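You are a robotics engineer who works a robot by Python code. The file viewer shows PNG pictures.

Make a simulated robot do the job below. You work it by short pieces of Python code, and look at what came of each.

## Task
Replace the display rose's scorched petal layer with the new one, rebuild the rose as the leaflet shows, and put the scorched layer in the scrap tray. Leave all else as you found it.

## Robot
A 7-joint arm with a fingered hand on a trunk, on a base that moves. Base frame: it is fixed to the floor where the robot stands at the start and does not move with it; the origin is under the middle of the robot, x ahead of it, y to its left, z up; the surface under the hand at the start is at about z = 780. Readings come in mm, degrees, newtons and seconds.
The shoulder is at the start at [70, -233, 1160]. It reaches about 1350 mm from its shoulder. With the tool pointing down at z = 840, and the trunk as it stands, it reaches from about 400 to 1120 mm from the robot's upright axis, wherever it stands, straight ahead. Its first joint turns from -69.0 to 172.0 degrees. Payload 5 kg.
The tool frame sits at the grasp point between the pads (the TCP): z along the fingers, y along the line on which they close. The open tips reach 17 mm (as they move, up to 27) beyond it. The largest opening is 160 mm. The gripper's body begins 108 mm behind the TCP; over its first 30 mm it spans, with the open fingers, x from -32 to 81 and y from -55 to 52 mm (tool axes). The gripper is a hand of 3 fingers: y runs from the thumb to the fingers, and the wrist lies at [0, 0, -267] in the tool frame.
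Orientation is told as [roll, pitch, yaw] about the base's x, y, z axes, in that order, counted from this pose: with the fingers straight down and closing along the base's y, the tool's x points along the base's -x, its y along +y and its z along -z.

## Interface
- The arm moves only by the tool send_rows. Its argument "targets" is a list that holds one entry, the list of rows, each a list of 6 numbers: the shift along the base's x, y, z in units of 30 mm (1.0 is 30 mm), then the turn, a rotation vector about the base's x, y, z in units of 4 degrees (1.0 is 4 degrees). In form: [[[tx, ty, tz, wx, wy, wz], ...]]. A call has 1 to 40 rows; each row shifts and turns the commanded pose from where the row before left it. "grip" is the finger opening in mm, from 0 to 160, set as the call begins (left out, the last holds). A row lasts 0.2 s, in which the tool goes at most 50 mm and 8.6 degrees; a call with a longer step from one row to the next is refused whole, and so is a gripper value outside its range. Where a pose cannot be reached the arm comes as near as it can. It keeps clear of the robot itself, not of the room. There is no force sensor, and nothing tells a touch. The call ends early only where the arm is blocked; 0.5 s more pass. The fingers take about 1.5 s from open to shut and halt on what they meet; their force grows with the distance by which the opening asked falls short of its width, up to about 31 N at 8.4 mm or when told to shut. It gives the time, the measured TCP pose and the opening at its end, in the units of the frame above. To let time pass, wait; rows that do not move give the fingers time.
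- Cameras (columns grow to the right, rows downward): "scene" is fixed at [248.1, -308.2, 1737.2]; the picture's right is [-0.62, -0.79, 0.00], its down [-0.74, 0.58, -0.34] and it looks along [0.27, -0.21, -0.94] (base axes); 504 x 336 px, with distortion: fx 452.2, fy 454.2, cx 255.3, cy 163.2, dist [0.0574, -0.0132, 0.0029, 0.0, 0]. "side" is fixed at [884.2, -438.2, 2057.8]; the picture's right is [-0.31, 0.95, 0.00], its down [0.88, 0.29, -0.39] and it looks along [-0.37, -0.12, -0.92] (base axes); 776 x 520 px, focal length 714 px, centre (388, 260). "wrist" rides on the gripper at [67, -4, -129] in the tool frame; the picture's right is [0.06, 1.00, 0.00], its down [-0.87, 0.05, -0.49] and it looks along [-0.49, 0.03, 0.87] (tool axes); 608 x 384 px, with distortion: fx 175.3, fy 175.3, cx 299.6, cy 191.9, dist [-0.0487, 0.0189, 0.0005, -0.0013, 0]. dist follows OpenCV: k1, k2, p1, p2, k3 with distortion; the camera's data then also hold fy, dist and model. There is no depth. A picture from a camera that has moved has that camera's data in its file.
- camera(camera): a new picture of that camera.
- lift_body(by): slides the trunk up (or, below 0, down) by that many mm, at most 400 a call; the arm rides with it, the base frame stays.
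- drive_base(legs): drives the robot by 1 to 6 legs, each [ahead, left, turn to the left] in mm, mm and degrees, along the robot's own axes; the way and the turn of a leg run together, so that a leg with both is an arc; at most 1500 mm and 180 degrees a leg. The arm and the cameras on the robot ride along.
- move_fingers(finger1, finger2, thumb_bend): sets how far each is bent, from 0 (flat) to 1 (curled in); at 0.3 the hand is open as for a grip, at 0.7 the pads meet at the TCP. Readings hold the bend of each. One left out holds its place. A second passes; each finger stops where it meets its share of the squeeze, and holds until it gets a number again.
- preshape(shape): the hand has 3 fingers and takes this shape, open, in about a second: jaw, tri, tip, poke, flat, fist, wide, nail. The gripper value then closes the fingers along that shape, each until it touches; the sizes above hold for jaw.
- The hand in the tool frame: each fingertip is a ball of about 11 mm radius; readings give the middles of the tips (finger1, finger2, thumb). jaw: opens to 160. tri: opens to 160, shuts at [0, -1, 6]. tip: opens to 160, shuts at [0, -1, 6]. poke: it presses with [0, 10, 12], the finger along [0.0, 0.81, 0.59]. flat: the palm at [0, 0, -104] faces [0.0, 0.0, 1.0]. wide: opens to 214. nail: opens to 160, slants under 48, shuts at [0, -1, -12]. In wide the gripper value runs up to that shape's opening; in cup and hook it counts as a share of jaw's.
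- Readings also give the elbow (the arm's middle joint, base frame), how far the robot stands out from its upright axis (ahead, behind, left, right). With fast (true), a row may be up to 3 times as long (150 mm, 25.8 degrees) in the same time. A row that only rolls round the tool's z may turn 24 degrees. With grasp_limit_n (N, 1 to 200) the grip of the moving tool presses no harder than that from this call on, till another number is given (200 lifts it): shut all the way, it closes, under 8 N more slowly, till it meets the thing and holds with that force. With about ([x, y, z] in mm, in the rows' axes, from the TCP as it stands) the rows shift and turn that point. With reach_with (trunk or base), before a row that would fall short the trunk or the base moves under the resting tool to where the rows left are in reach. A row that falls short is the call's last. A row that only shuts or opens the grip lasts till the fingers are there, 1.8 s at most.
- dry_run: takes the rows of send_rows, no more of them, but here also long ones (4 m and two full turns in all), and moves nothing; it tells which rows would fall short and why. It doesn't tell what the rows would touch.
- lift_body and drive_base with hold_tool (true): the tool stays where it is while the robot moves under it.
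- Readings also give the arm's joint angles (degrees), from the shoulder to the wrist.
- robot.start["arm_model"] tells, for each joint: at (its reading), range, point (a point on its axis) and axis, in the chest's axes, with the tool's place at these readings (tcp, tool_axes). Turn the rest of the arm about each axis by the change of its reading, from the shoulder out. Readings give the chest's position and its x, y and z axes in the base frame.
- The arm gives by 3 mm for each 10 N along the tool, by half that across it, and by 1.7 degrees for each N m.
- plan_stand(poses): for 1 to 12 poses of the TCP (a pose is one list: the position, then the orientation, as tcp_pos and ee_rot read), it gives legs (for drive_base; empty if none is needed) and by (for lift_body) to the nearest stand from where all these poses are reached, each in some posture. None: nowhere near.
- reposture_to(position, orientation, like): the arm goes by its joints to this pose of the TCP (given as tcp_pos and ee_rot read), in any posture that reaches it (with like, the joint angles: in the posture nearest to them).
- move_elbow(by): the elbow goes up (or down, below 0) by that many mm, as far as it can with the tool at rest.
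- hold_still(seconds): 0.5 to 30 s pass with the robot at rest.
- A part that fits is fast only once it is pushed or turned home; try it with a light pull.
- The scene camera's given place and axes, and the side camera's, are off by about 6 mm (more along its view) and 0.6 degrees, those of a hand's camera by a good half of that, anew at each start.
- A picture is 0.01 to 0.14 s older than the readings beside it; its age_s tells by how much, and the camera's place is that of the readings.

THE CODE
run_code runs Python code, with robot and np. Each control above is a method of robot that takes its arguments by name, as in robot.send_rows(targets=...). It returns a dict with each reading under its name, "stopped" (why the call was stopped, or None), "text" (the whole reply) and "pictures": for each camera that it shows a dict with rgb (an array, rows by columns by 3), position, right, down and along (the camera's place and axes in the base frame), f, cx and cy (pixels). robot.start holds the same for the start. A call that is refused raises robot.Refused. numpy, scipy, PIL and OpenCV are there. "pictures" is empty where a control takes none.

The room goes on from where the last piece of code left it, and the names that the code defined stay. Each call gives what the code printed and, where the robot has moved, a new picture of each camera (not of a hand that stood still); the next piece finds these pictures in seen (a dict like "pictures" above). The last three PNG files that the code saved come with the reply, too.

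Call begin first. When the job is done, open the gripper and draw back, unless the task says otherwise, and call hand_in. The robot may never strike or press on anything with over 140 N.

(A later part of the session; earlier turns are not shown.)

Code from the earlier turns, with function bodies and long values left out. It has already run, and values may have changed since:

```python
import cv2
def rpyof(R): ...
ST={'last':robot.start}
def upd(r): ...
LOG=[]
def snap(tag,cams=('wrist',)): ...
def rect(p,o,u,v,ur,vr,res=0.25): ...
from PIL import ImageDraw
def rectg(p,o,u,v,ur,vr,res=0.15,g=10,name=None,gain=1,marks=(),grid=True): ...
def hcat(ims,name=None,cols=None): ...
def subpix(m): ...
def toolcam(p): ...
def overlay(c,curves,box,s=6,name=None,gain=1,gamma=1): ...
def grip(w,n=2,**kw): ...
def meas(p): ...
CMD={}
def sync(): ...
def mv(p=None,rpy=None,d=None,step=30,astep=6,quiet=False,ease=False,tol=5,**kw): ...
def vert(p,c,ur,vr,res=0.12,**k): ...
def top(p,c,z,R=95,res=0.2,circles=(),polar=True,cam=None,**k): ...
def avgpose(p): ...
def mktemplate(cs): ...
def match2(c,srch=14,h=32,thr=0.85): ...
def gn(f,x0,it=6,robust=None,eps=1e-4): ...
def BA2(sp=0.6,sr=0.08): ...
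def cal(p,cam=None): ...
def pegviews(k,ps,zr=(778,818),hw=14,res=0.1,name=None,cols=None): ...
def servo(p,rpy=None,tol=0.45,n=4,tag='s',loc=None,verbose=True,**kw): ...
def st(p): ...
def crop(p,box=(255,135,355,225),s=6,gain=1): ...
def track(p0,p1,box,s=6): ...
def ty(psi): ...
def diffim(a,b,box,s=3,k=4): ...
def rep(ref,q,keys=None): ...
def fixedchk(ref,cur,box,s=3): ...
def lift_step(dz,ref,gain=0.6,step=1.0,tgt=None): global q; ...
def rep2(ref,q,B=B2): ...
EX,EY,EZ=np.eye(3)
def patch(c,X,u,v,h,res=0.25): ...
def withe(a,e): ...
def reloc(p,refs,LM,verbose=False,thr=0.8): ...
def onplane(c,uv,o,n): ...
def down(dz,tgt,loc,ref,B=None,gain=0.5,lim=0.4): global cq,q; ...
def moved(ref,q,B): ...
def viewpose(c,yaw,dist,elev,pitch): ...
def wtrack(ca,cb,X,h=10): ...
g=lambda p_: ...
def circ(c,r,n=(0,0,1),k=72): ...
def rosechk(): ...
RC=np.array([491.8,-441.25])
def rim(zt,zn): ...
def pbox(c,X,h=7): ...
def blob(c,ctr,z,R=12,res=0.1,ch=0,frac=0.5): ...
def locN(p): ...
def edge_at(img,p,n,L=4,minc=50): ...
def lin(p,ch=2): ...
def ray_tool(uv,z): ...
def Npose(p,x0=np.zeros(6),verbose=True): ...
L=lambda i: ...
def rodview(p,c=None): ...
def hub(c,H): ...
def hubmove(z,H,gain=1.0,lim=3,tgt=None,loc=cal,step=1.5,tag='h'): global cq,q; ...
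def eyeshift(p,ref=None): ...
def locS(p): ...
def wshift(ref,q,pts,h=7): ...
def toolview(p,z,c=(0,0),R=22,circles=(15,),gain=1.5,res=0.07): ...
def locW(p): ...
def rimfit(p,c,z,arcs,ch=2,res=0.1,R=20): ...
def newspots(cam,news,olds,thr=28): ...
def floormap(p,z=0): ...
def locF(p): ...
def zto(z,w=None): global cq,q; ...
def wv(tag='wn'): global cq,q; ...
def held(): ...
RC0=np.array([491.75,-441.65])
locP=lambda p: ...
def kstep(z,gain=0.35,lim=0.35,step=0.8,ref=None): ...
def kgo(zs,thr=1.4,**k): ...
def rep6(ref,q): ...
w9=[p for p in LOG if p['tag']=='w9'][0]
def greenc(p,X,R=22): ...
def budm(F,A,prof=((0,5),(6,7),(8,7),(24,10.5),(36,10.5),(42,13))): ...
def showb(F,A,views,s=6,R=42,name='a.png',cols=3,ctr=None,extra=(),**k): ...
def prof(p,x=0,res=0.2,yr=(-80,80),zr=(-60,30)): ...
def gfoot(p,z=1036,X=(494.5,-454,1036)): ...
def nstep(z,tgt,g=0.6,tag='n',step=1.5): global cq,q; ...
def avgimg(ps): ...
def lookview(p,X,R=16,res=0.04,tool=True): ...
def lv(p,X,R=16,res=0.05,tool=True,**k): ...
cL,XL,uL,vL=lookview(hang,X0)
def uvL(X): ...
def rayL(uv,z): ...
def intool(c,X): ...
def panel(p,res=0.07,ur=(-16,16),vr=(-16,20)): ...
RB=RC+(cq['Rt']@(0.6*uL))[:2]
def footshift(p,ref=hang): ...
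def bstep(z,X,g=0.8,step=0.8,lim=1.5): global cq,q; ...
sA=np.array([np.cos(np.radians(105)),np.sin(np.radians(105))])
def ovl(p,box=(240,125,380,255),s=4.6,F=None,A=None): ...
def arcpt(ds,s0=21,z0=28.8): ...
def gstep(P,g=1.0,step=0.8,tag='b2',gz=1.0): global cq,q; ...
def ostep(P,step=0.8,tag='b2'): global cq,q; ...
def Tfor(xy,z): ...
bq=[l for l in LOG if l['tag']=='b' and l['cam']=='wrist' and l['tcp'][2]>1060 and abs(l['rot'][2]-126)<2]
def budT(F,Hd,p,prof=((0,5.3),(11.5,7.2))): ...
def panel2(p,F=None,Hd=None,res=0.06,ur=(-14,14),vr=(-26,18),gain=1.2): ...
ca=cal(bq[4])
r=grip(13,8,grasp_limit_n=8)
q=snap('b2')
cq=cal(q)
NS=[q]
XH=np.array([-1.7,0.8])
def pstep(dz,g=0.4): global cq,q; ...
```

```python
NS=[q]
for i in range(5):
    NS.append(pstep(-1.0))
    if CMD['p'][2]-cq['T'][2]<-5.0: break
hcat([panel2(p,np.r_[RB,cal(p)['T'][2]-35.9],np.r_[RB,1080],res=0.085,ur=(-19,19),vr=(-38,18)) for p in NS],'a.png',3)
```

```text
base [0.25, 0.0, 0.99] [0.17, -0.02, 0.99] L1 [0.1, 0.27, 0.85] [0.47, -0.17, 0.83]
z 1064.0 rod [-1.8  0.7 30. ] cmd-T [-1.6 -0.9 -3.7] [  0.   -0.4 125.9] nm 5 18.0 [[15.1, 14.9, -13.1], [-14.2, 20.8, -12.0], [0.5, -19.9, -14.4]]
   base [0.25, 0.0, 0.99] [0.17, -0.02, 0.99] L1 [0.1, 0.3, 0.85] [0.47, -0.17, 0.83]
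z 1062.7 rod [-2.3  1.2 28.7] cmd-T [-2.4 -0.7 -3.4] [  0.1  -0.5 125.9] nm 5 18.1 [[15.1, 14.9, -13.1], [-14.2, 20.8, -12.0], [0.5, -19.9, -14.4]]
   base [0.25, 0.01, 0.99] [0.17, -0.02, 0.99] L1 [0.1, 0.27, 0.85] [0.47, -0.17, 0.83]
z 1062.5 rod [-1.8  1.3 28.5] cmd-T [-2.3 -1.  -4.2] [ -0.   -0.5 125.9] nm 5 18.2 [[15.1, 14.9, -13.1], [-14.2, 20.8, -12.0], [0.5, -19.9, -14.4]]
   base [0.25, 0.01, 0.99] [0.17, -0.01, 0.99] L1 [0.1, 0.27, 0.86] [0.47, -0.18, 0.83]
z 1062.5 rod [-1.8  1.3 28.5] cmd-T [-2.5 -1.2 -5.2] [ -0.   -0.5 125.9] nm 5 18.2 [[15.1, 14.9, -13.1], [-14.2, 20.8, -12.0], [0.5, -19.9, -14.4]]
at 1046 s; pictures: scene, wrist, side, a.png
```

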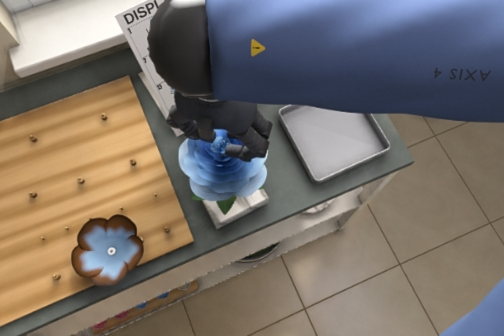

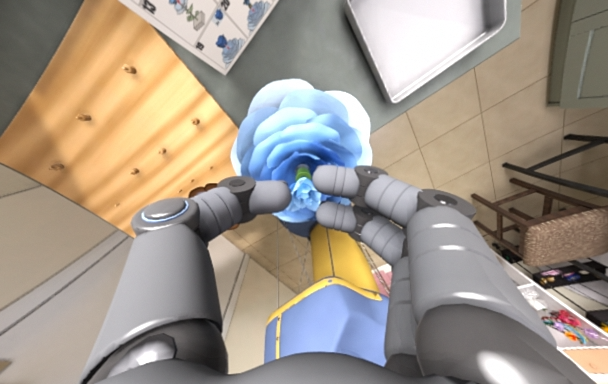

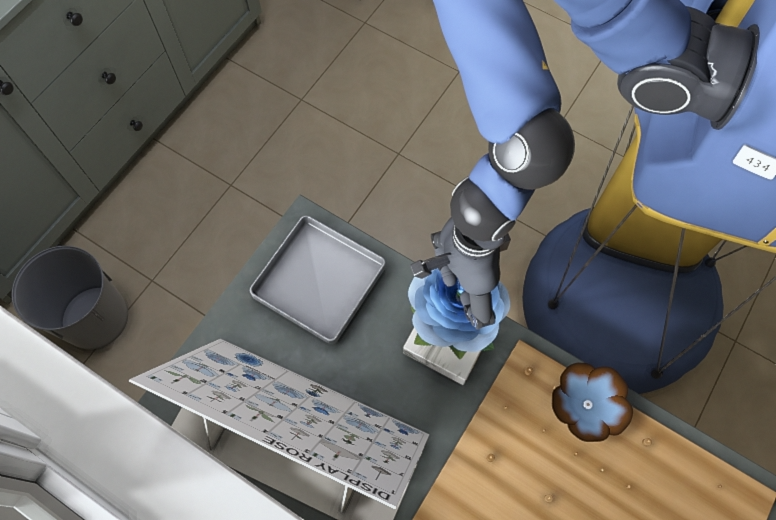

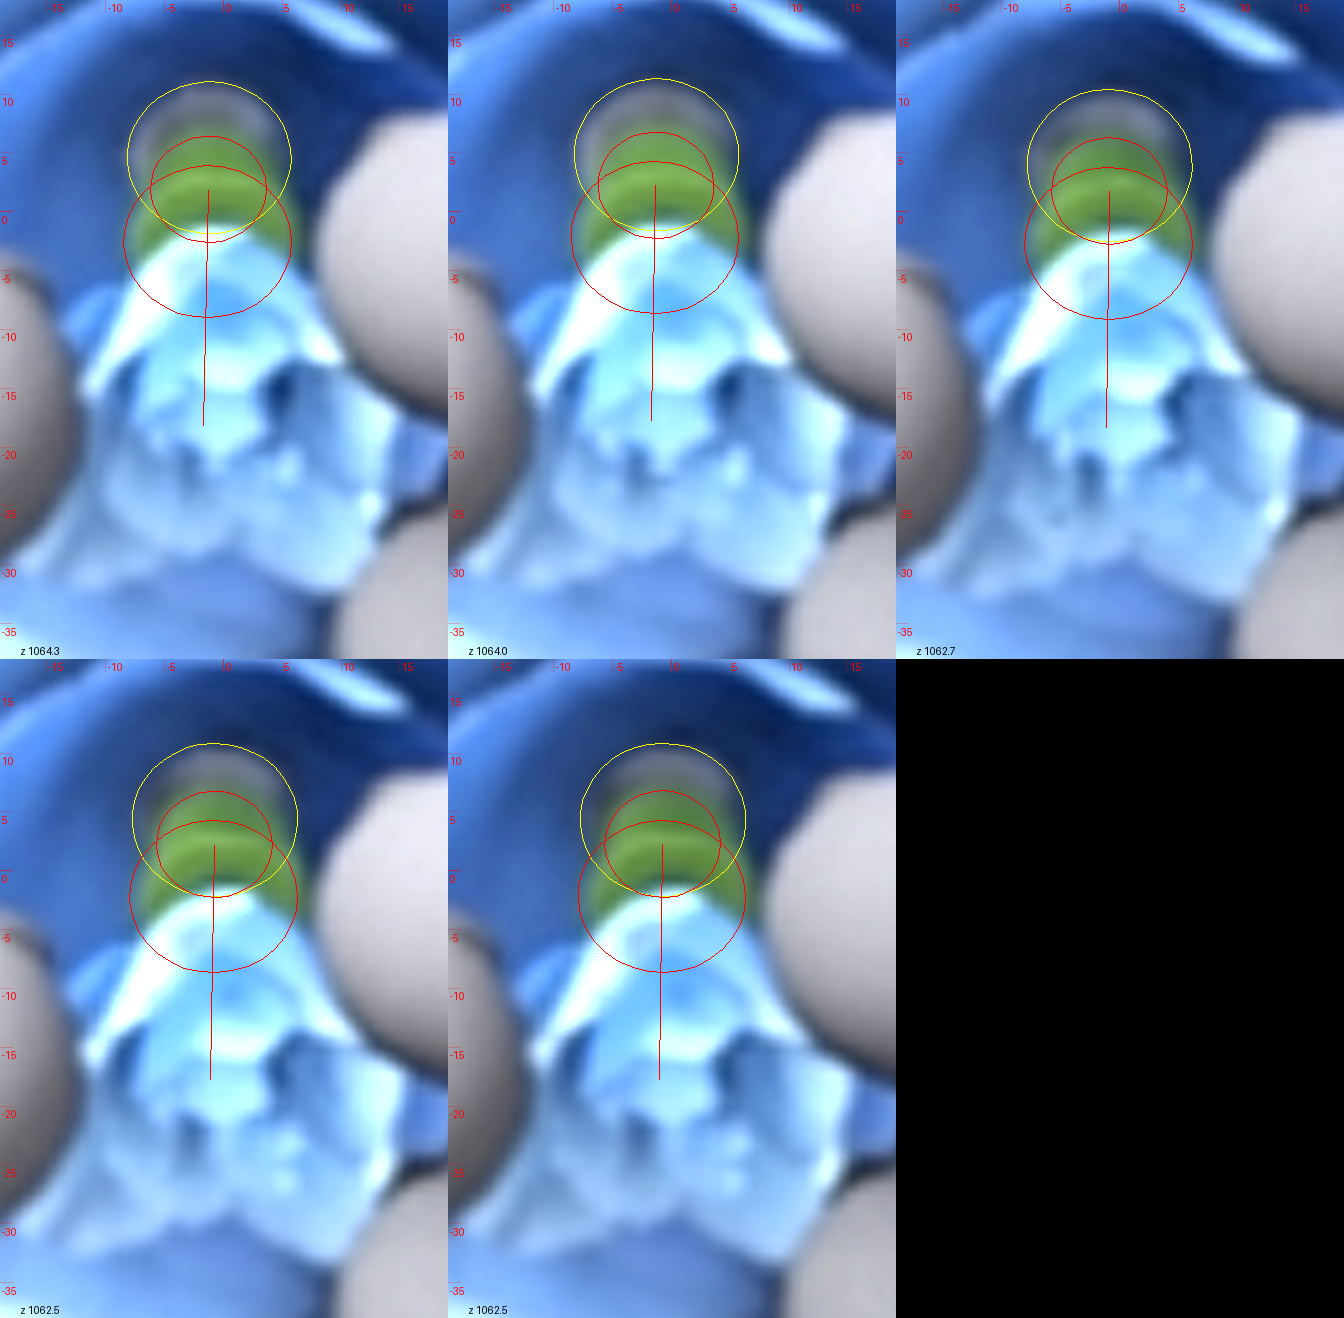

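```python
def wpanel(p,res=0.05,ur=(-11,11),vr=(1008,1040),gain=1.5):
    """view on the vertical plane through the rod, facing the camera"""
    c=cal(p); d=np.array(RB)-c['position'][:2]; el=np.degrees(np.arctan2(np.linalg.norm(d),c['position'][2]-1028)); d/=np.linalg.norm(d)
    X=np.r_[RB,1021.]; w=X-c['position']; w/=np.linalg.norm(w); u=np.array([d[1],-d[0],0]); v=np.cross(u,w)
    im=rectg(c,X,u,v,ur,(-10,22),res,g=2,grid=False,gain=gain); ImageDraw.Draw(im).text((30,im.height-14),'z %.1f  theta %.1f'%(c['T'][2],el),fill=(255,0,0)); return im
b2=[l for l in LOG if l['tag']=='b2' and l['cam']=='wrist']
hcat([wpanel(avgimg([LOG[83]])|{'_c':cal(LOG[83])}),wpanel(LOG[91]),wpanel(LOG[94]),wpanel(bq[4]),wpanel(b2[-1]),wpanel(q)],'a.png',3)
```

```text
at 1046 s; pictures: a.png
```

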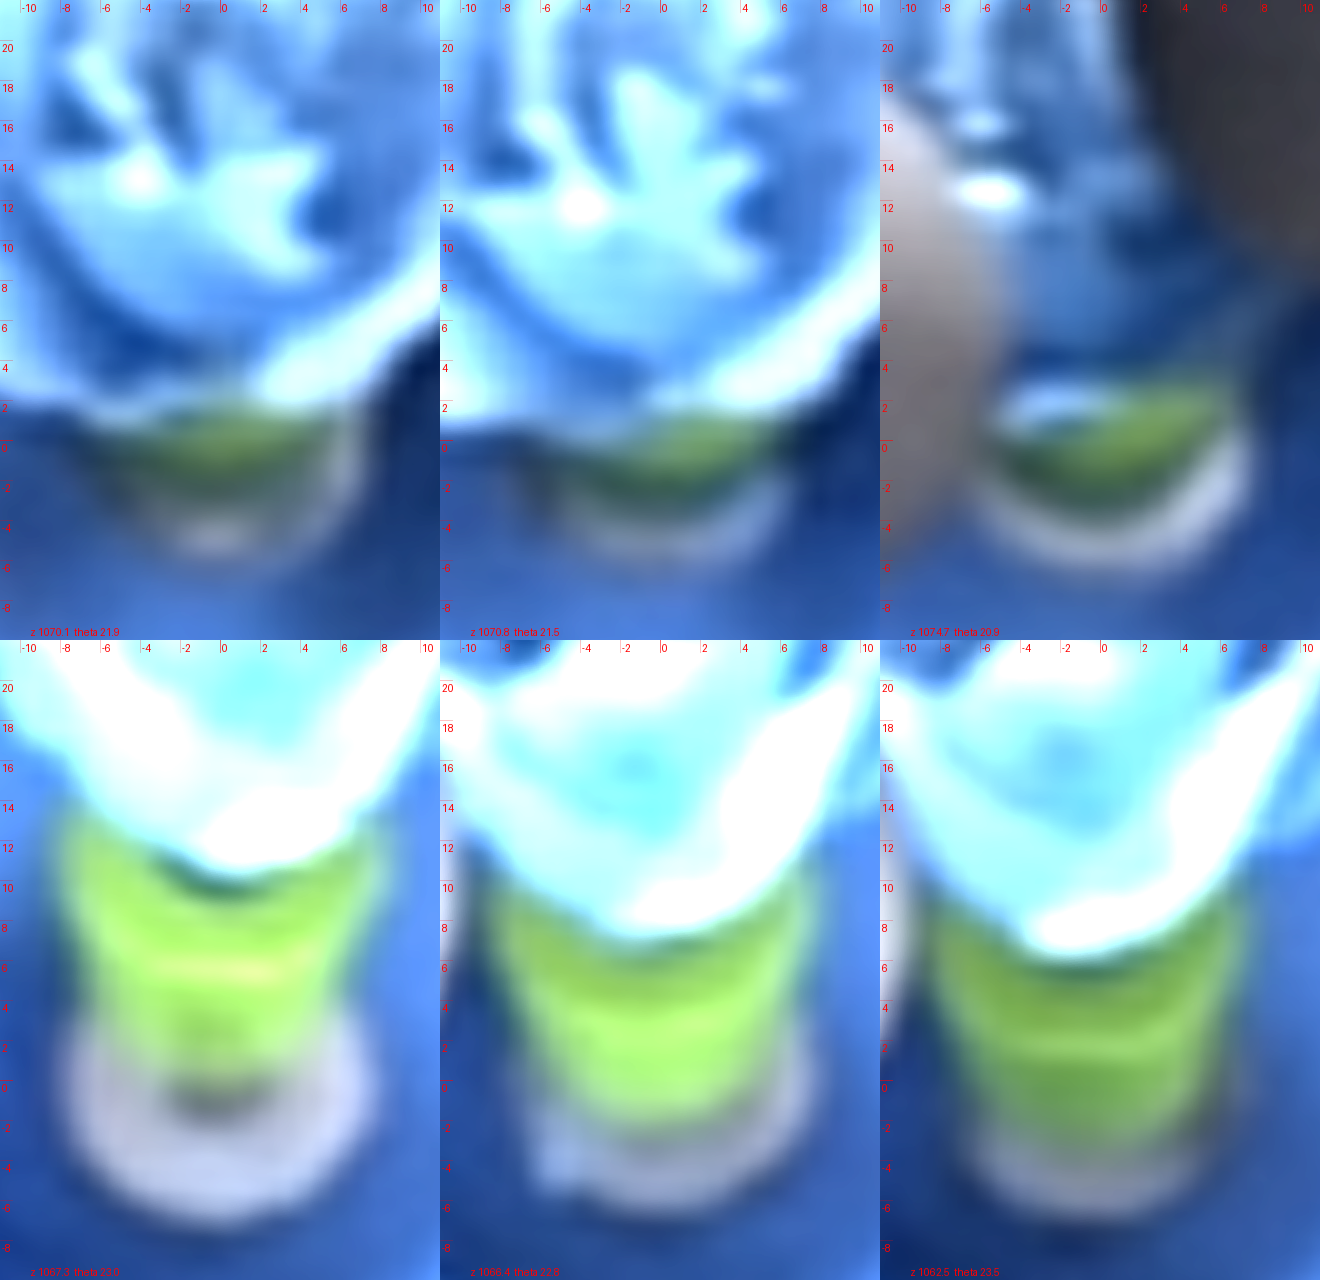

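```python
NS=[q]
for dz in (1.6,1.6,1.4):
    e=(np.array([-1.3,-0.9])-(CMD['p']-cq['T'])[:2])*0.4
    mv(d=[e[0],e[1],dz],step=0.8,quiet=True,tol=9); q=snap('u'); cq=cal(q); r=ST['last']; NS.append(q)
    print('z',cq['T'][2].round(1),'rod',intool(cq,[*RB,1034]).round(1),'cmd-T',(CMD['p']-cq['T']).round(1),r['opening'],r['fingertips'])
for w in (21,26,34):
    r=grip(w,5); q=snap('u'); cq=cal(q); print(w,r['opening'],cq['T'].round(1))
    if w!=21: NS.append(q)
rosechk()
hcat([panel2(p,np.r_[RB,1025],np.r_[RB,1080],res=0.085,ur=(-19,19),vr=(-38,18)) for p in NS],'a.png',3)
```

```text
z 1061.9 rod [-2.   1.7 27.9] cmd-T [-2.5 -1.1 -3. ] 18.2 [[15.1, 14.9, -13.1], [-14.2, 20.8, -12.0], [0.7, -20.8, -14.2]]
z 1062.1 rod [-2.2  1.9 28.2] cmd-T [-2.3 -1.  -1.6] 17.9 [[15.1, 14.9, -13.1], [-14.2, 20.8, -12.0], [-0.3, -21.0, -12.9]]
z 1062.3 rod [-2.1  1.8 28.3] cmd-T [-1.7 -1.  -0.4] 17.4 [[15.1, 14.9, -13.1], [-14.2, 20.8, -12.0], [-0.3, -21.0, -12.9]]
21 20.0 [ 493.7 -442.4 1061.5]
26 26.4 [ 493.7 -442.3 1061.3]
34 31.6 [ 493.7 -442.3 1061.3]
   base [0.26, 0.01, 0.99] [0.16, -0.01, 0.99] L1 [0.09, 0.25, 0.87] [0.46, -0.18, 0.82]
at 1053 s; pictures: scene, wrist, side, a.png
```

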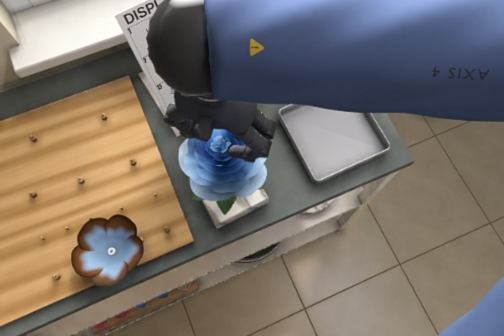

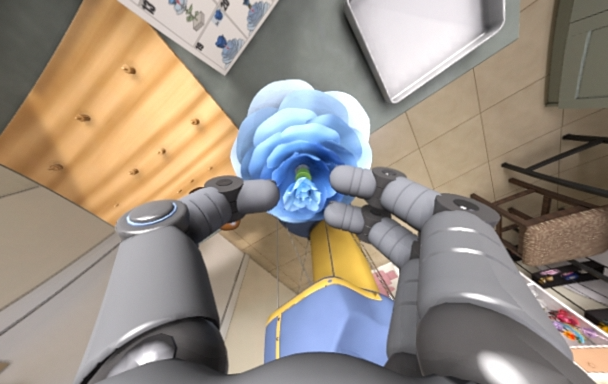

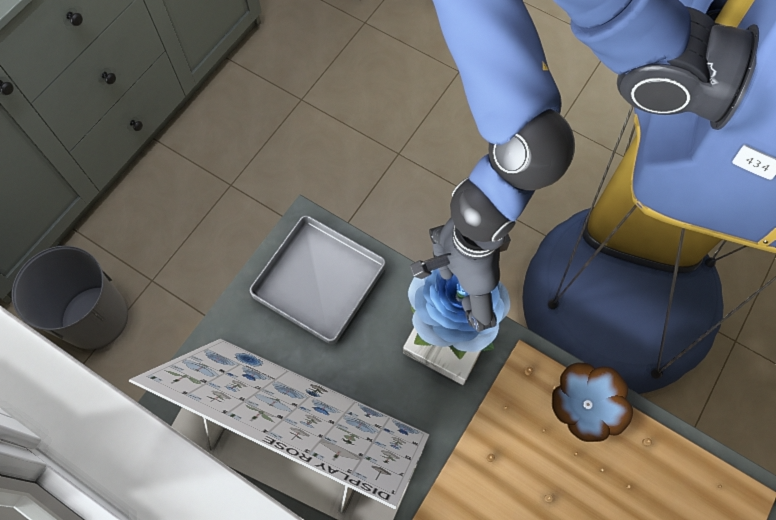

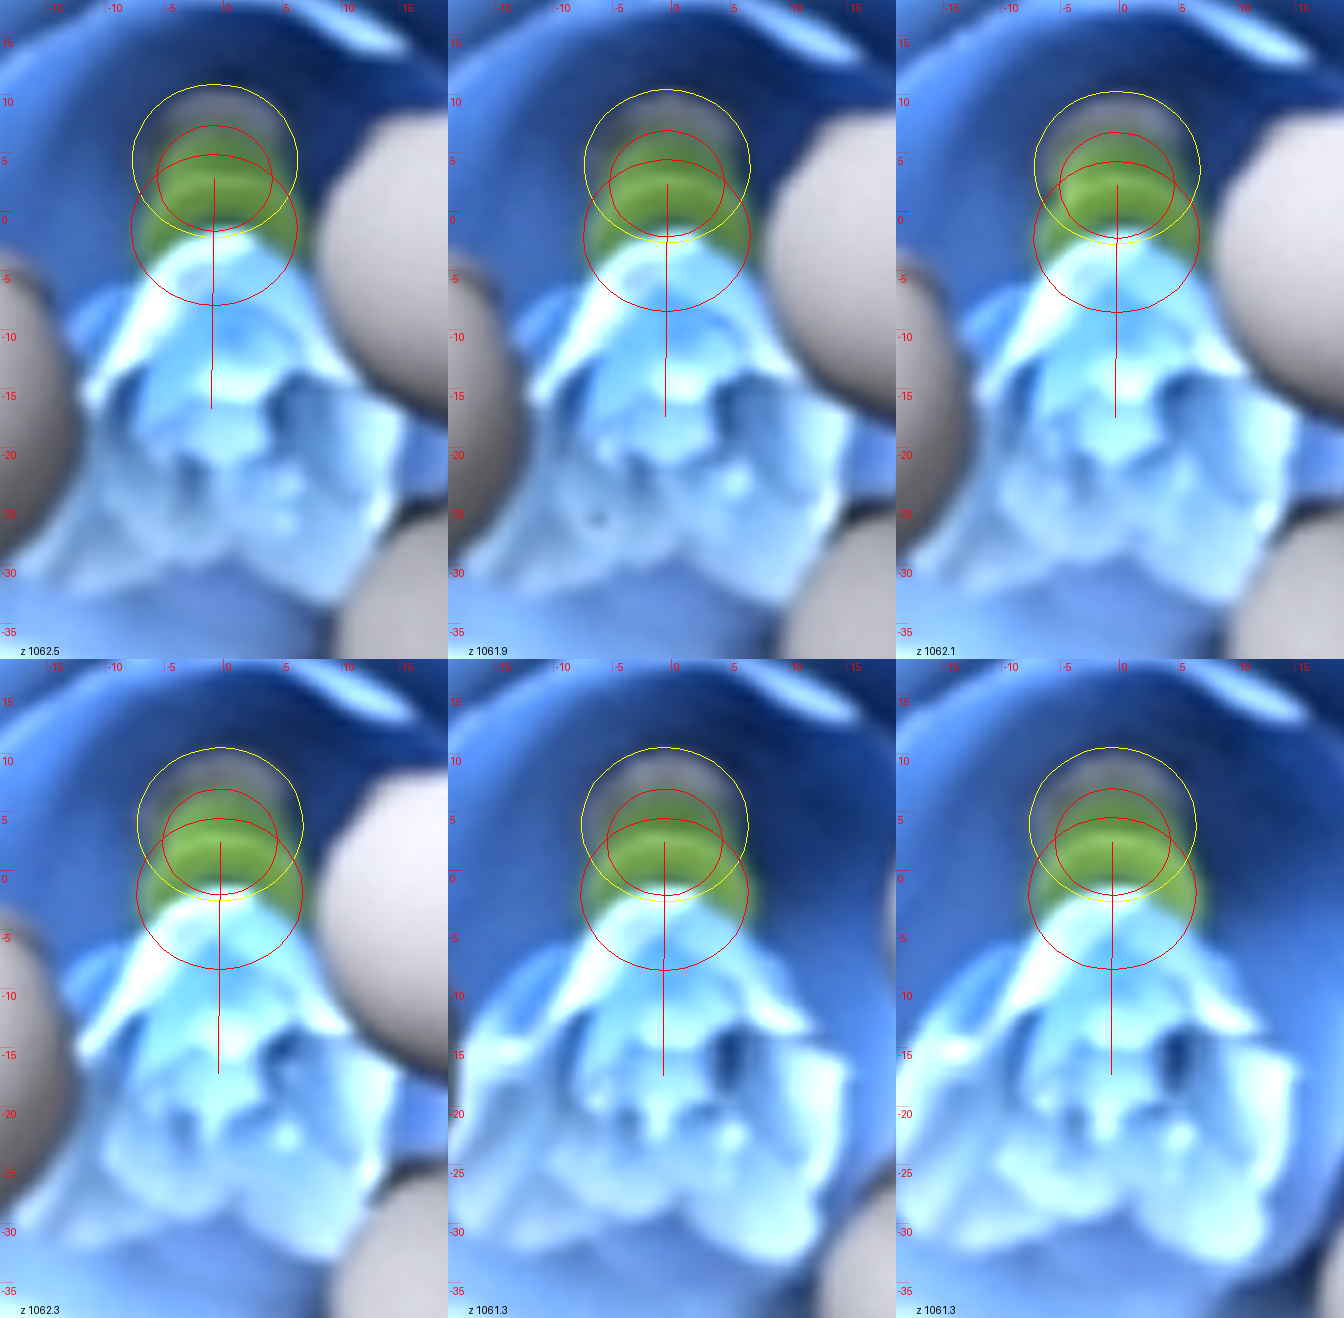

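```python
grip(44,4)
mv(d=[0,0,60],step=8,quiet=True)
upd(robot.preshape(shape='jaw')); grip(160,4)
mv([490,-500,1135],rpy=[0,-28,88],quiet=True,ease=True)
mv([490,-572,1080],rpy=[0,-35,88],quiet=True,ease=True)
mv([490,-558,1000],rpy=[0,-45,88],quiet=True,ease=True)
s10=snap('s10'); st(s10)
a,_=vert(w9,RC0,(-50,50),(1010,1085),res=0.143); b,_=vert(s10,RC0,(-50,50),(1010,1085),res=0.143)
a2,_=vert(w9,RC0,(-80,80),(950,1085),res=0.229); b2_,_=vert(s10,RC0,(-80,80),(950,1085),res=0.229)
hcat([a,b,a2,b2_],'a.png',2)
```

```text
[ 492.   -558.85 1001.45] [  0.24 -45.18  87.91] nm 31 open 159.4 [[15.0, 90.4, 5.6], [-14.6, 90.5, 5.5], [-0.1, -92.6, 4.2]] [0.3, 0.3, 0.3]
at 1065 s; pictures: scene, wrist, side, a.png
```

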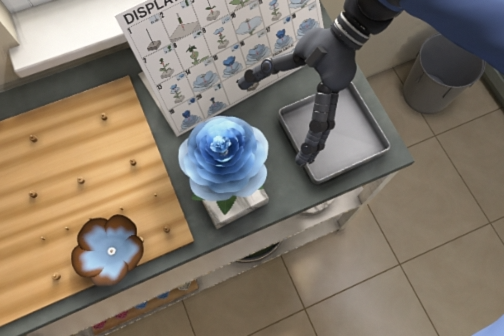

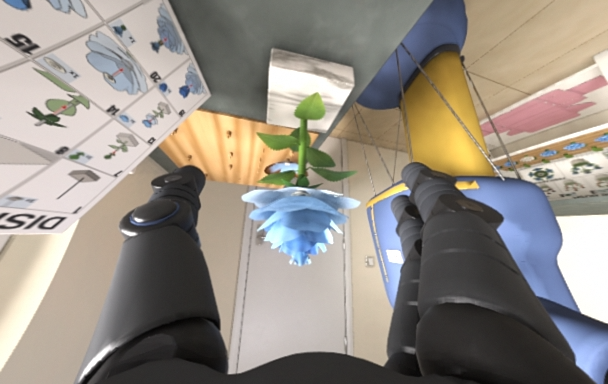

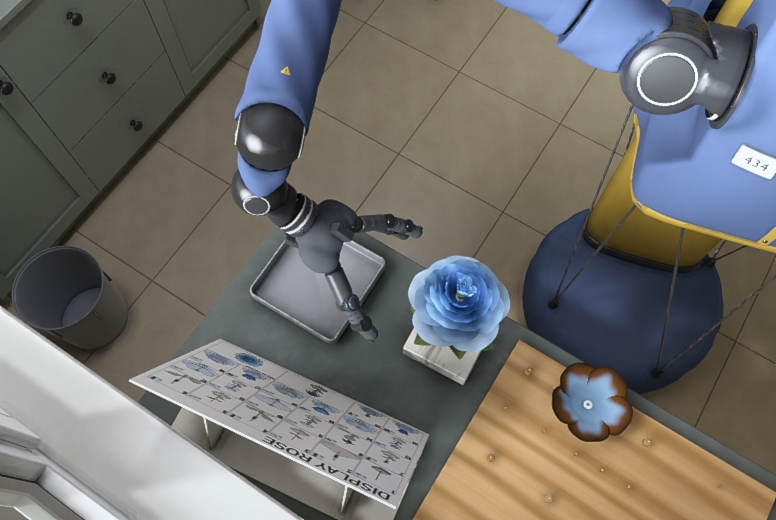

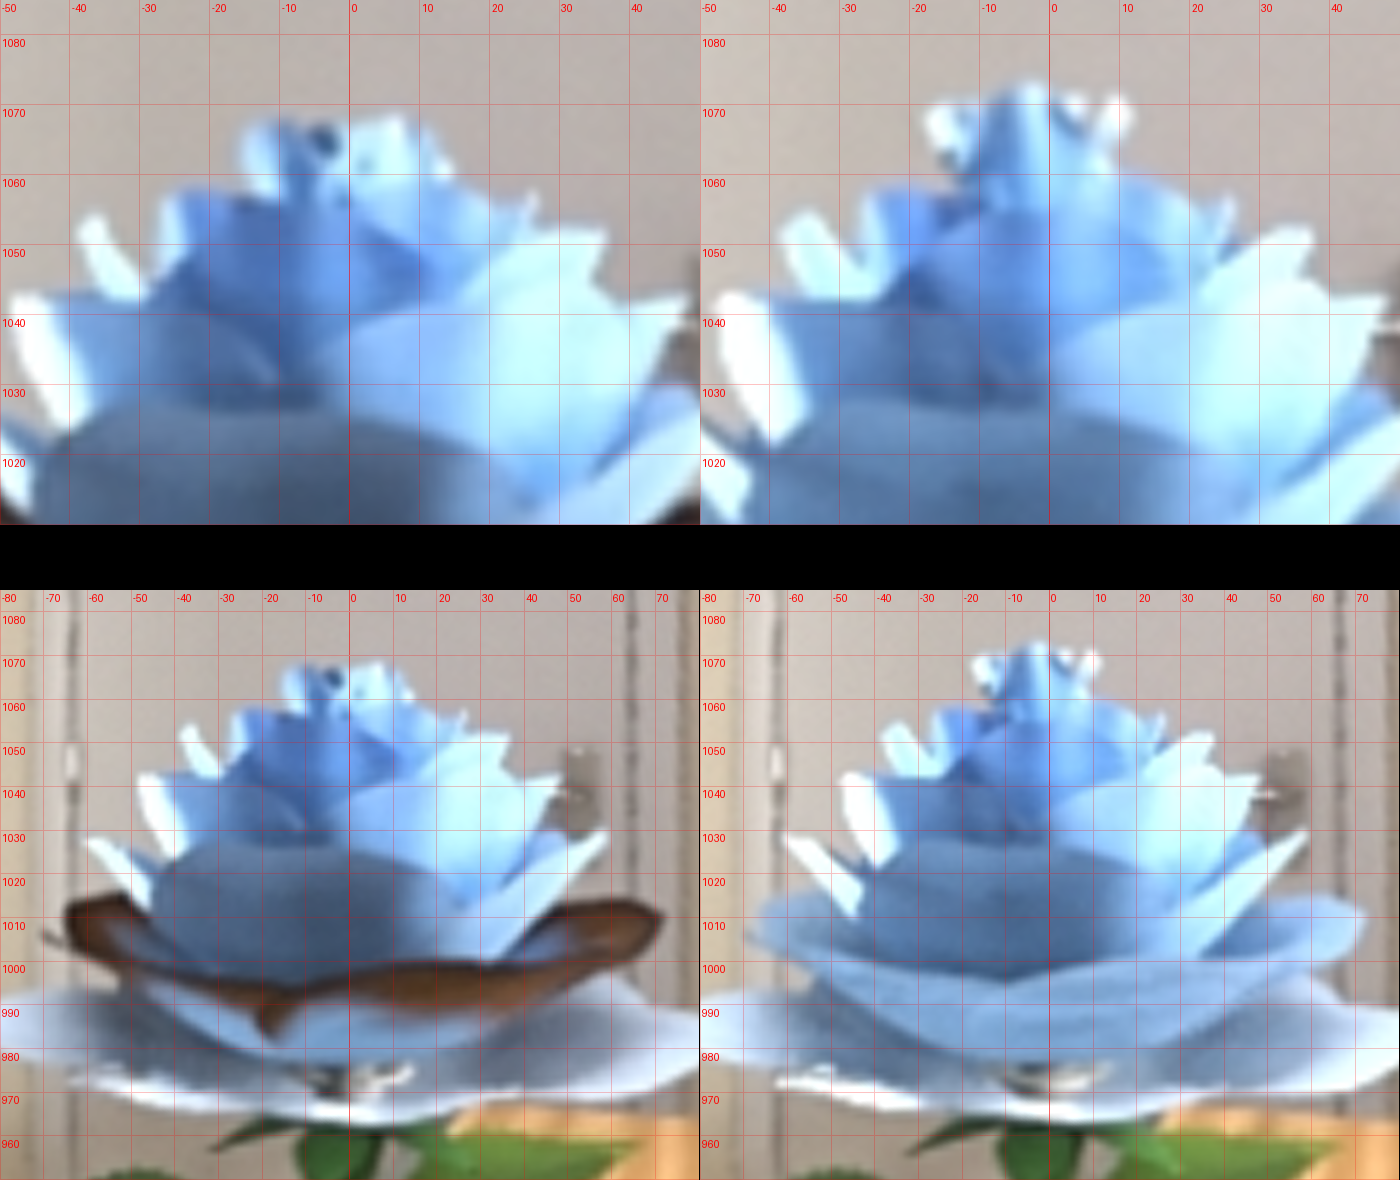

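```python
mv([490,-572,1080],rpy=[0,-35,88],quiet=True,ease=True)
mv([490,-500,1140],rpy=[0,-20,70],quiet=True,ease=True)
mv([548.6,-444.4,1125],rpy=[0,0,0],quiet=True,ease=True)
mv([548.6,-444.4,1106.8],rpy=[0,0,0],quiet=True,step=8)
ovB=snap('ov'); st(ovB); print(cal(ovB)['position'],cal(LOG[98])['position'])
hcat([top(LOG[98],RC,1062,R=40,res=0.115,circles=(10,15)),top(ovB,RC,1066,R=40,res=0.115,circles=(10,15)),top(LOG[98],RC,1050,R=62,res=0.178),top(ovB,RC,1050,R=62,res=0.178)],'a.png',2)
```

```text
[ 550.5  -444.66 1107.14] [0.04 0.1  0.15] nm 74 open 159.4 [[15.0, 90.4, 5.6], [-14.6, 90.5, 5.5], [-0.1, -92.6, 4.2]] [0.3, 0.3, 0.3]
[ 486.28 -451.   1229.02] [ 484.39 -450.01 1229.18]
at 1074 s; pictures: scene, wrist, side, a.png
```

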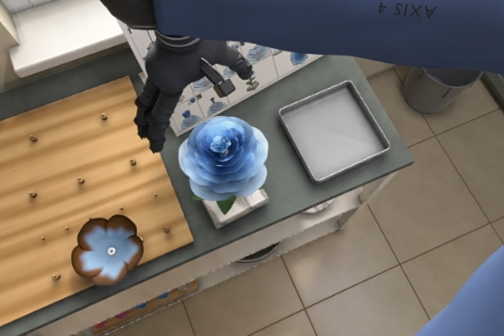

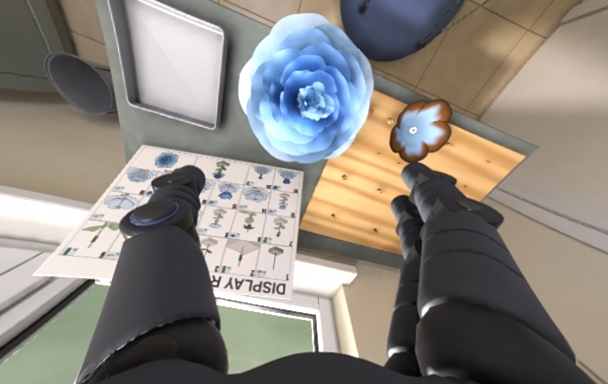

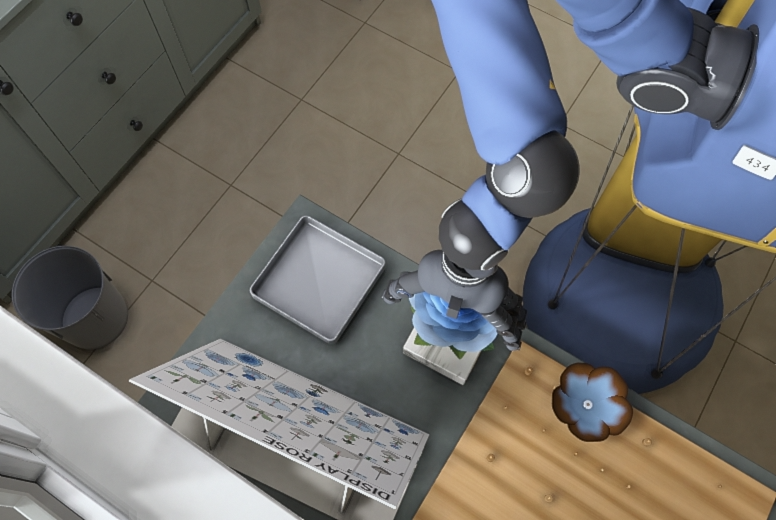

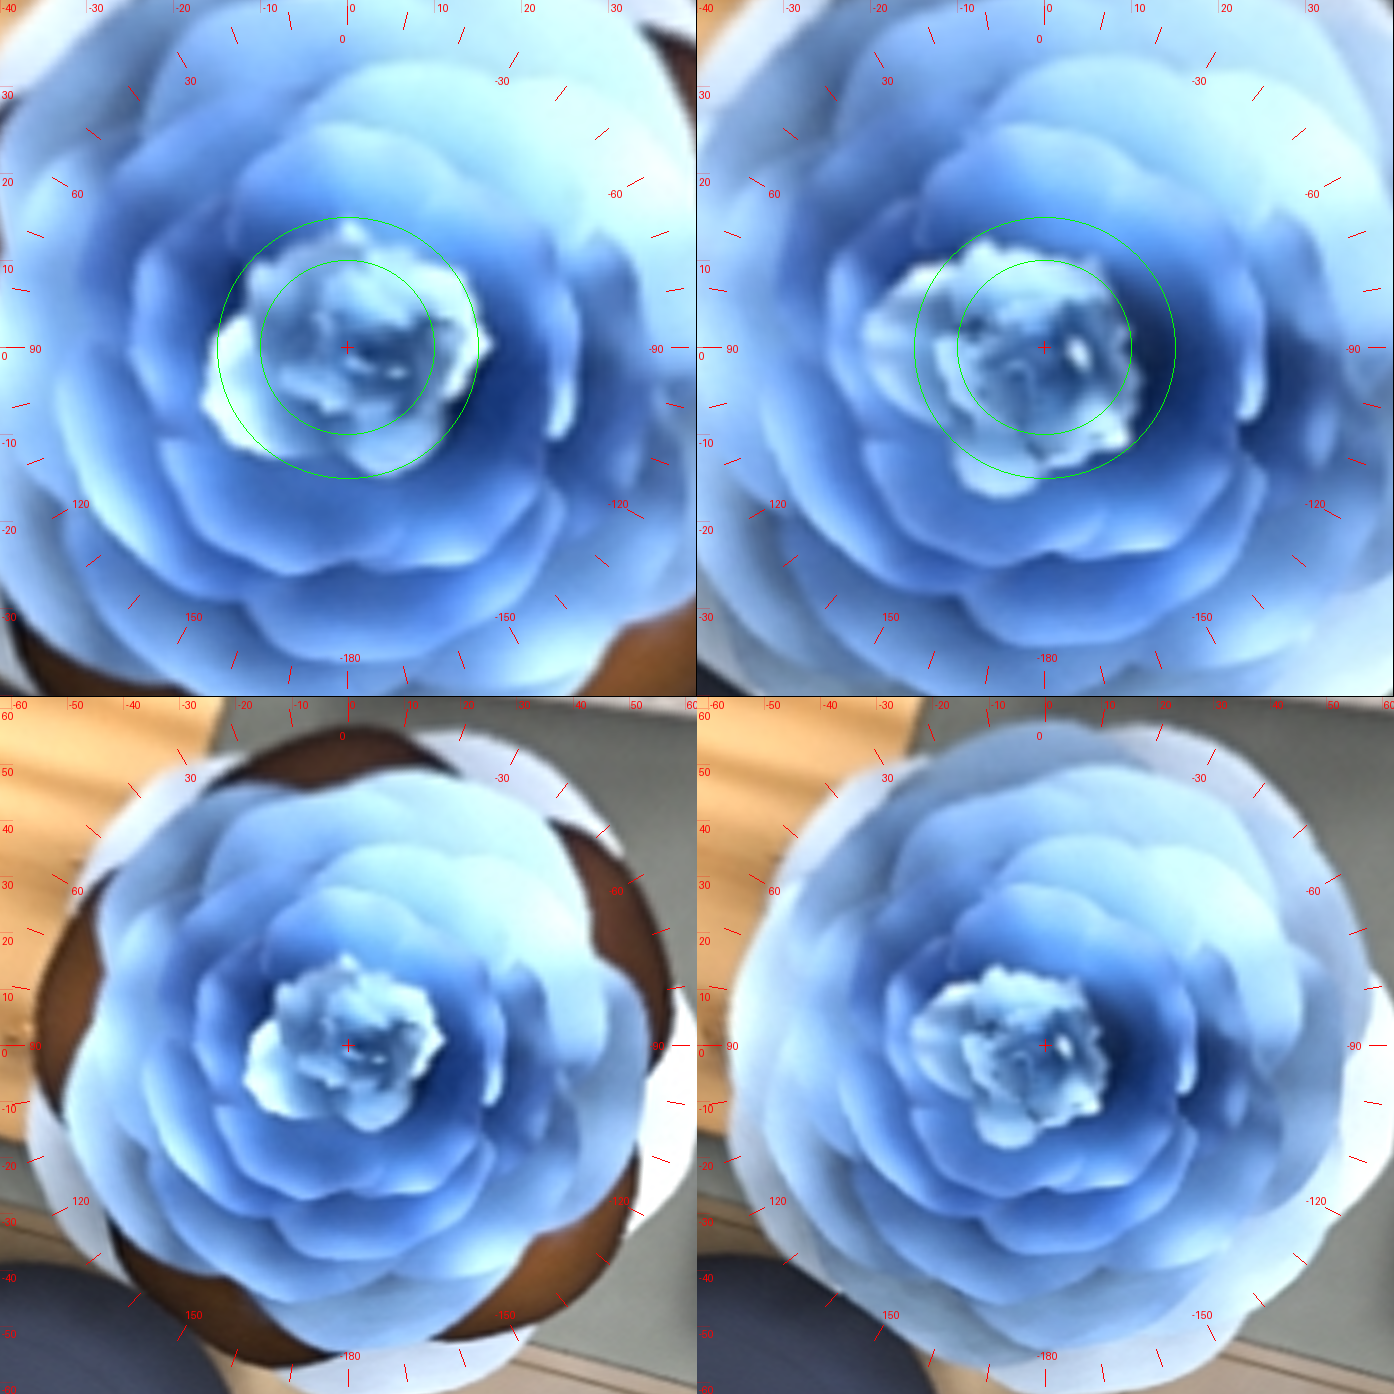

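```python
def budreg(ref,zr,p,z,R=17,res=0.15):
    g=lambda P,zz,RR:rect(cal(P),np.array([RC[0],RC[1],zz],float),np.array([1.,0,0]),np.array([0,1.,0]),(-RR,RR),(-RR,RR),res).astype(np.float32)[...,:2].mean(2)
    A=g(ref,zr,R+6); B=g(p,z,R+12); f=lambda a:cv2.GaussianBlur(a,(0,0),2)-cv2.GaussianBlur(a,(0,0),25); A=f(A);B=f(B); out=[]
    n=A.shape[0]; yy,xx=np.mgrid[:n,:n]; m=(np.hypot(xx-n/2,yy-n/2)*res<R+2).astype(np.float32)
    for a in range(-180,180,2):
        M=cv2.getRotationMatrix2D(((n-1)/2,(n-1)/2),a,1); r=cv2.matchTemplate(B,cv2.warpAffine(A,M,(n,n)),cv2.TM_CCOEFF_NORMED,mask=m)
        _,mx,_,l=cv2.minMaxLoc(r); o=(B.shape[0]-n)/2; out.append((round(mx,2),a,round((l[0]-o)*res,2),round((o-l[1])*res,2)))
    return sorted(out)[::-1][:4]
print(budreg(LOG[98],1063,ovB,1067)); print(budreg(LOG[12],1063,ovB,1067)); print(budreg(LOG[12],1063,LOG[98],1063))
```

```text
[(0.7, -36, -1.2, 3.9), (0.7, -38, -1.35, 3.9), (0.68, -40, -1.35, 3.9), (0.67, -34, -1.2, 3.9)]
[(0.74, -32, -1.5, 3.0), (0.74, -34, -1.65, 3.0), (0.72, -30, -1.5, 3.0), (0.71, -36, -1.65, 3.0)]
[(0.98, 4, 0.3, -0.9), (0.97, 6, 0.3, -0.9), (0.96, 2, 0.15, -0.9), (0.93, 8, 0.3, -0.75)]
at 1074 s; pictures: none, as the robot has not moved
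```

```python
uref=[l for l in LOG if l['tag']=='u' and l['cam']=='wrist'][-1]
mv([500,-440,1130],rpy=[0,0,60],quiet=True,ease=True)
upd(robot.preshape(shape='nail')); r=grip(42,10,grasp_limit_n=8); print(r['opening'],r['fingertips'])
PB=RB+np.array([-1.2,2.9])+0.5*sA
mv([PB[0]-1,PB[1]-1,1100],rpy=[0,0,126],quiet=True,ease=True)
q=snap('n'); cq=cal(q); NS=[]
for z in (1082,1070,1063,1059.5):
    NS.append(nstep(z,PB,g=0.8,step=3))
HP={'head':np.array([RB[0]-1.4,RB[1]+3.3,1066.]),'foot':np.array([RB[0]+3.5,RB[1]-5,1036.])}
def hshift(p,ref=None,h=(7,3.5)):
    ref=uref if ref is None else ref
    a,b=cal(ref),cal(p); out={}
    for (k,X),hh in zip(HP.items(),h):
        t=patch(a,X,EX,EY,hh+5)[20:-20,20:-20]; s=patch(b,X,EX,EY,hh+5); r=subpix(cv2.matchTemplate(s,t,cv2.TM_CCOEFF_NORMED))
        out[k]=None if r is None else [round(float((r[0]-20)*.25),2),round(float((20-r[1])*.25),2),round(float(r[2]),2)]
    return out
print(hshift(q))
hcat([panel2(p,np.r_[RB,1027],np.r_[RB,1080],res=0.085,ur=(-25,25),vr=(-42,18)) for p in (uref,q)],'a.png')
```

```text
41.6 [[14.9, 30.8, -12.0], [-15.3, 31.6, -11.7], [0.6, -32.7, -13.2]]
T [ 490.5 -439.  1082.7] cmd-T [-2.1  0.1 -0.9] [  0.   -0.2 126. ] nm 5 41.6 [[14.9, 30.8, -12.0], [-15.3, 31.6, -11.7], [0.6, -32.7, -13.2]] (array([ 493.8, -445.3, 1036. ]), np.int64(85))
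T [ 490.1 -437.6 1070.8] cmd-T [-2.1 -0.7 -1.7] [  0.1  -0.3 126. ] nm 5 41.6 [[14.9, 30.8, -12.0], [-15.3, 31.6, -11.7], [0.6, -32.7, -13.2]] (array([ 493.8, -445. , 1036. ]), np.int64(106))
T [ 490.  -438.  1063.2] cmd-T [-2.1 -0.8 -1.9] [  0.1  -0.3 126.1] nm 3 41.6 [[14.9, 30.8, -12.0], [-15.3, 31.6, -11.7], [0.6, -32.7, -13.2]] (array([ 493.4, -445.3, 1036. ]), np.int64(124))
T [ 489.1 -437.  1059.2] cmd-T [-1.1 -2.1 -1.6] [  0.1  -0.2 126. ] nm 3 41.6 [[14.9, 30.8, -12.0], [-15.3, 31.6, -11.7], [0.6, -32.7, -13.2]] (array([ 492.9, -444. , 1036. ]), np.int64(118))
{'head': [-0.5, 0.81, 0.95], 'foot': [0.23, 2.02, 0.62]}
at 1092 s; pictures: scene, wrist, side, a.png
```

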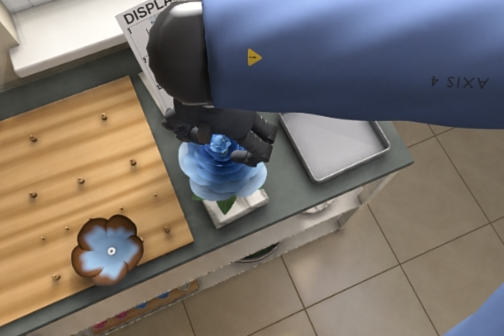

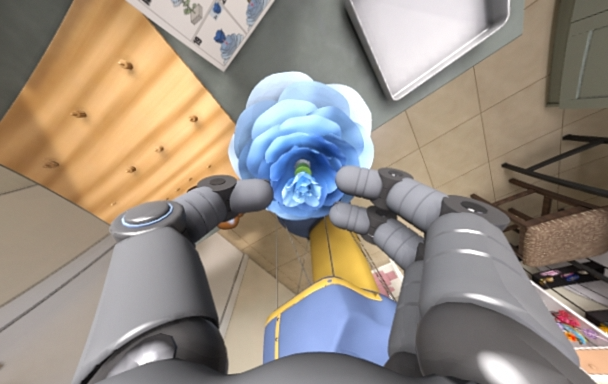

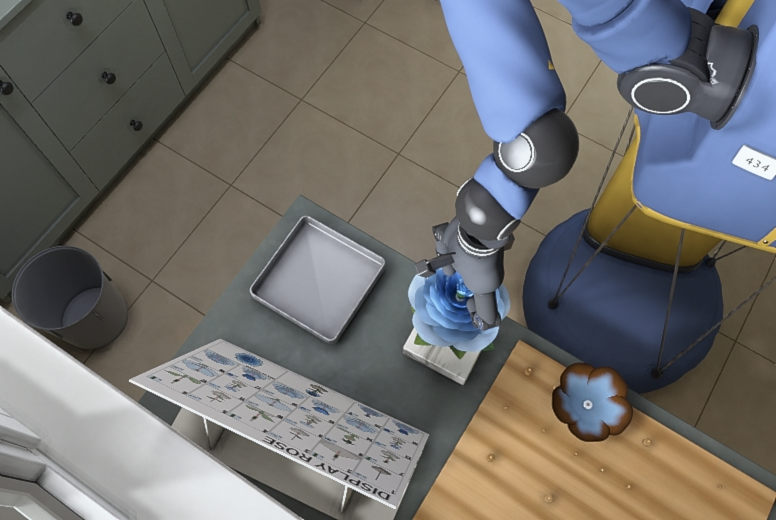

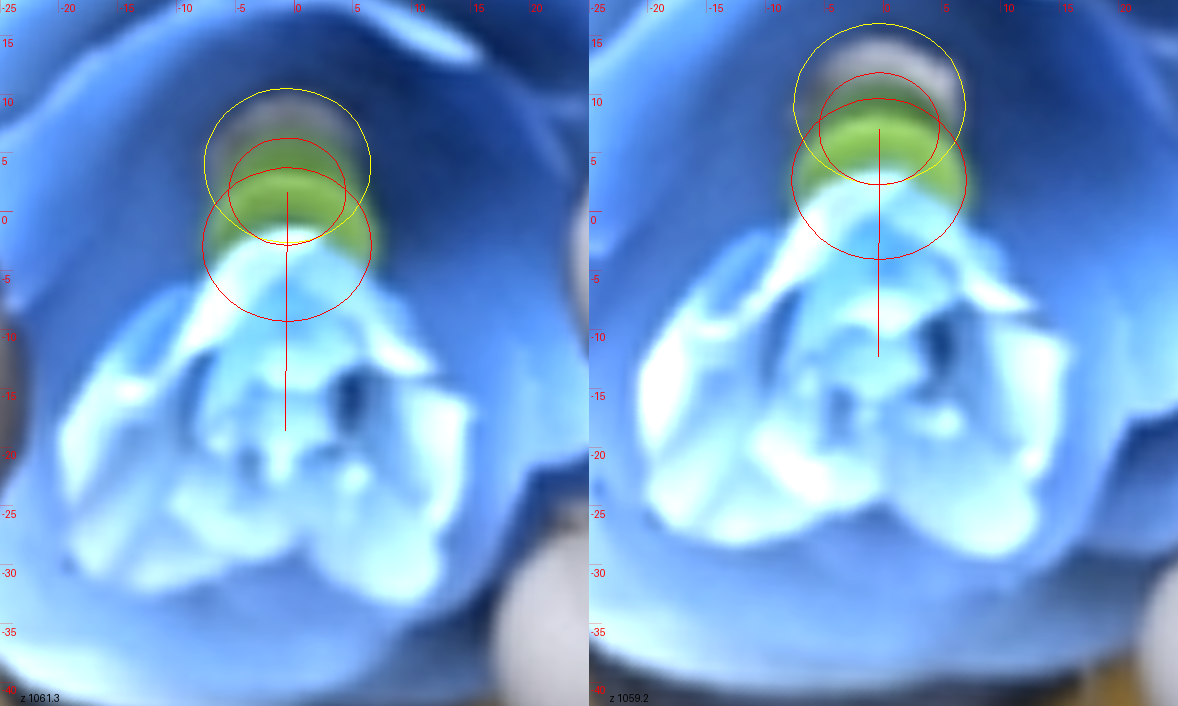

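```python
az=lambda a,r,z:np.array([RB[0]+r*np.cos(np.radians(a)),RB[1]+r*np.sin(np.radians(a)),z])
HP={'head':np.array([RB[0]-1.4,RB[1]+3.3,1066.]),'L4a':az(-20,44,1041),'L4b':az(-85,44,1041),'L3':az(-54,58,1027)}
def hsh(p,ref=None):
    o=hshift(p,ref,(7,11,11,13)); b=np.mean([o[k][:2] for k in ('L4a','L4b','L3') if o[k] is not None and o[k][2]>0.8],0)
    return ('head-rel',None if o['head'] is None else (np.array(o['head'][:2])-b).round(1),o['head'] and o['head'][2],'ref',b.round(1))
print(hshift(q,None,(7,11,11,13)),hsh(q)); NS=[q]
for w in (30,24,19,15,11):
    r=grip(w,7,grasp_limit_n=8); q=snap('c3'); cq=cal(q); NS.append(q)
    print(w,r['opening'],r['fingertips'],'T',cq['T'].round(1),hsh(q))
    if r['opening']>w+2.5: break
rosechk()
hcat([panel2(p,np.r_[RB,1027],np.r_[RB,1080],res=0.11,ur=(-25,25),vr=(-42,18)) for p in NS],'a.png',3)
```

```text
{'head': [-0.5, 0.81, 0.95], 'L4a': [-0.23, 0.9, 0.98], 'L4b': [-0.91, 0.71, 0.96], 'L3': [-0.13, 1.43, 0.94]} ('head-rel', array([-0.1, -0.2]), 0.95, 'ref', array([-0.4,  1. ]))
30 30.6 [[14.8, 24.7, -11.4], [-15.0, 26.1, -12.5], [0.2, -27.1, -13.0]] T [ 489.2 -437.  1059.2] ('head-rel', array([-0. , -0.2]), 0.96, 'ref', array([-0.4,  1. ]))
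24 23.6 [[15.5, 22.6, -10.8], [-14.6, 22.9, -10.9], [0.6, -24.9, -13.3]] T [ 489.2 -437.  1059.2] ('head-rel', array([-0.5, -1.2]), 0.96, 'ref', array([-0.5,  1. ]))
19 19.3 [[14.8, 21.1, -11.9], [-14.1, 18.6, -12.8], [0.2, -22.3, -13.2]] T [ 489.7 -437.7 1058.9] ('head-rel', array([-1.2, -2.2]), 0.9, 'ref', array([0.6, 0.3]))
15 18.3 [[15.0, 19.8, -11.1], [-15.1, 17.8, -12.8], [0.0, -21.0, -13.1]] T [ 489.6 -437.7 1058.7] ('head-rel', array([-1.3, -2. ]), 0.93, 'ref', array([0.6, 0.3]))
   base [0.25, 0.01, 0.99] [0.16, -0.01, 0.99] L1 [0.08, 0.18, 0.87] [0.47, -0.18, 0.83]
at 1100 s; pictures: scene, wrist, side, a.png
```

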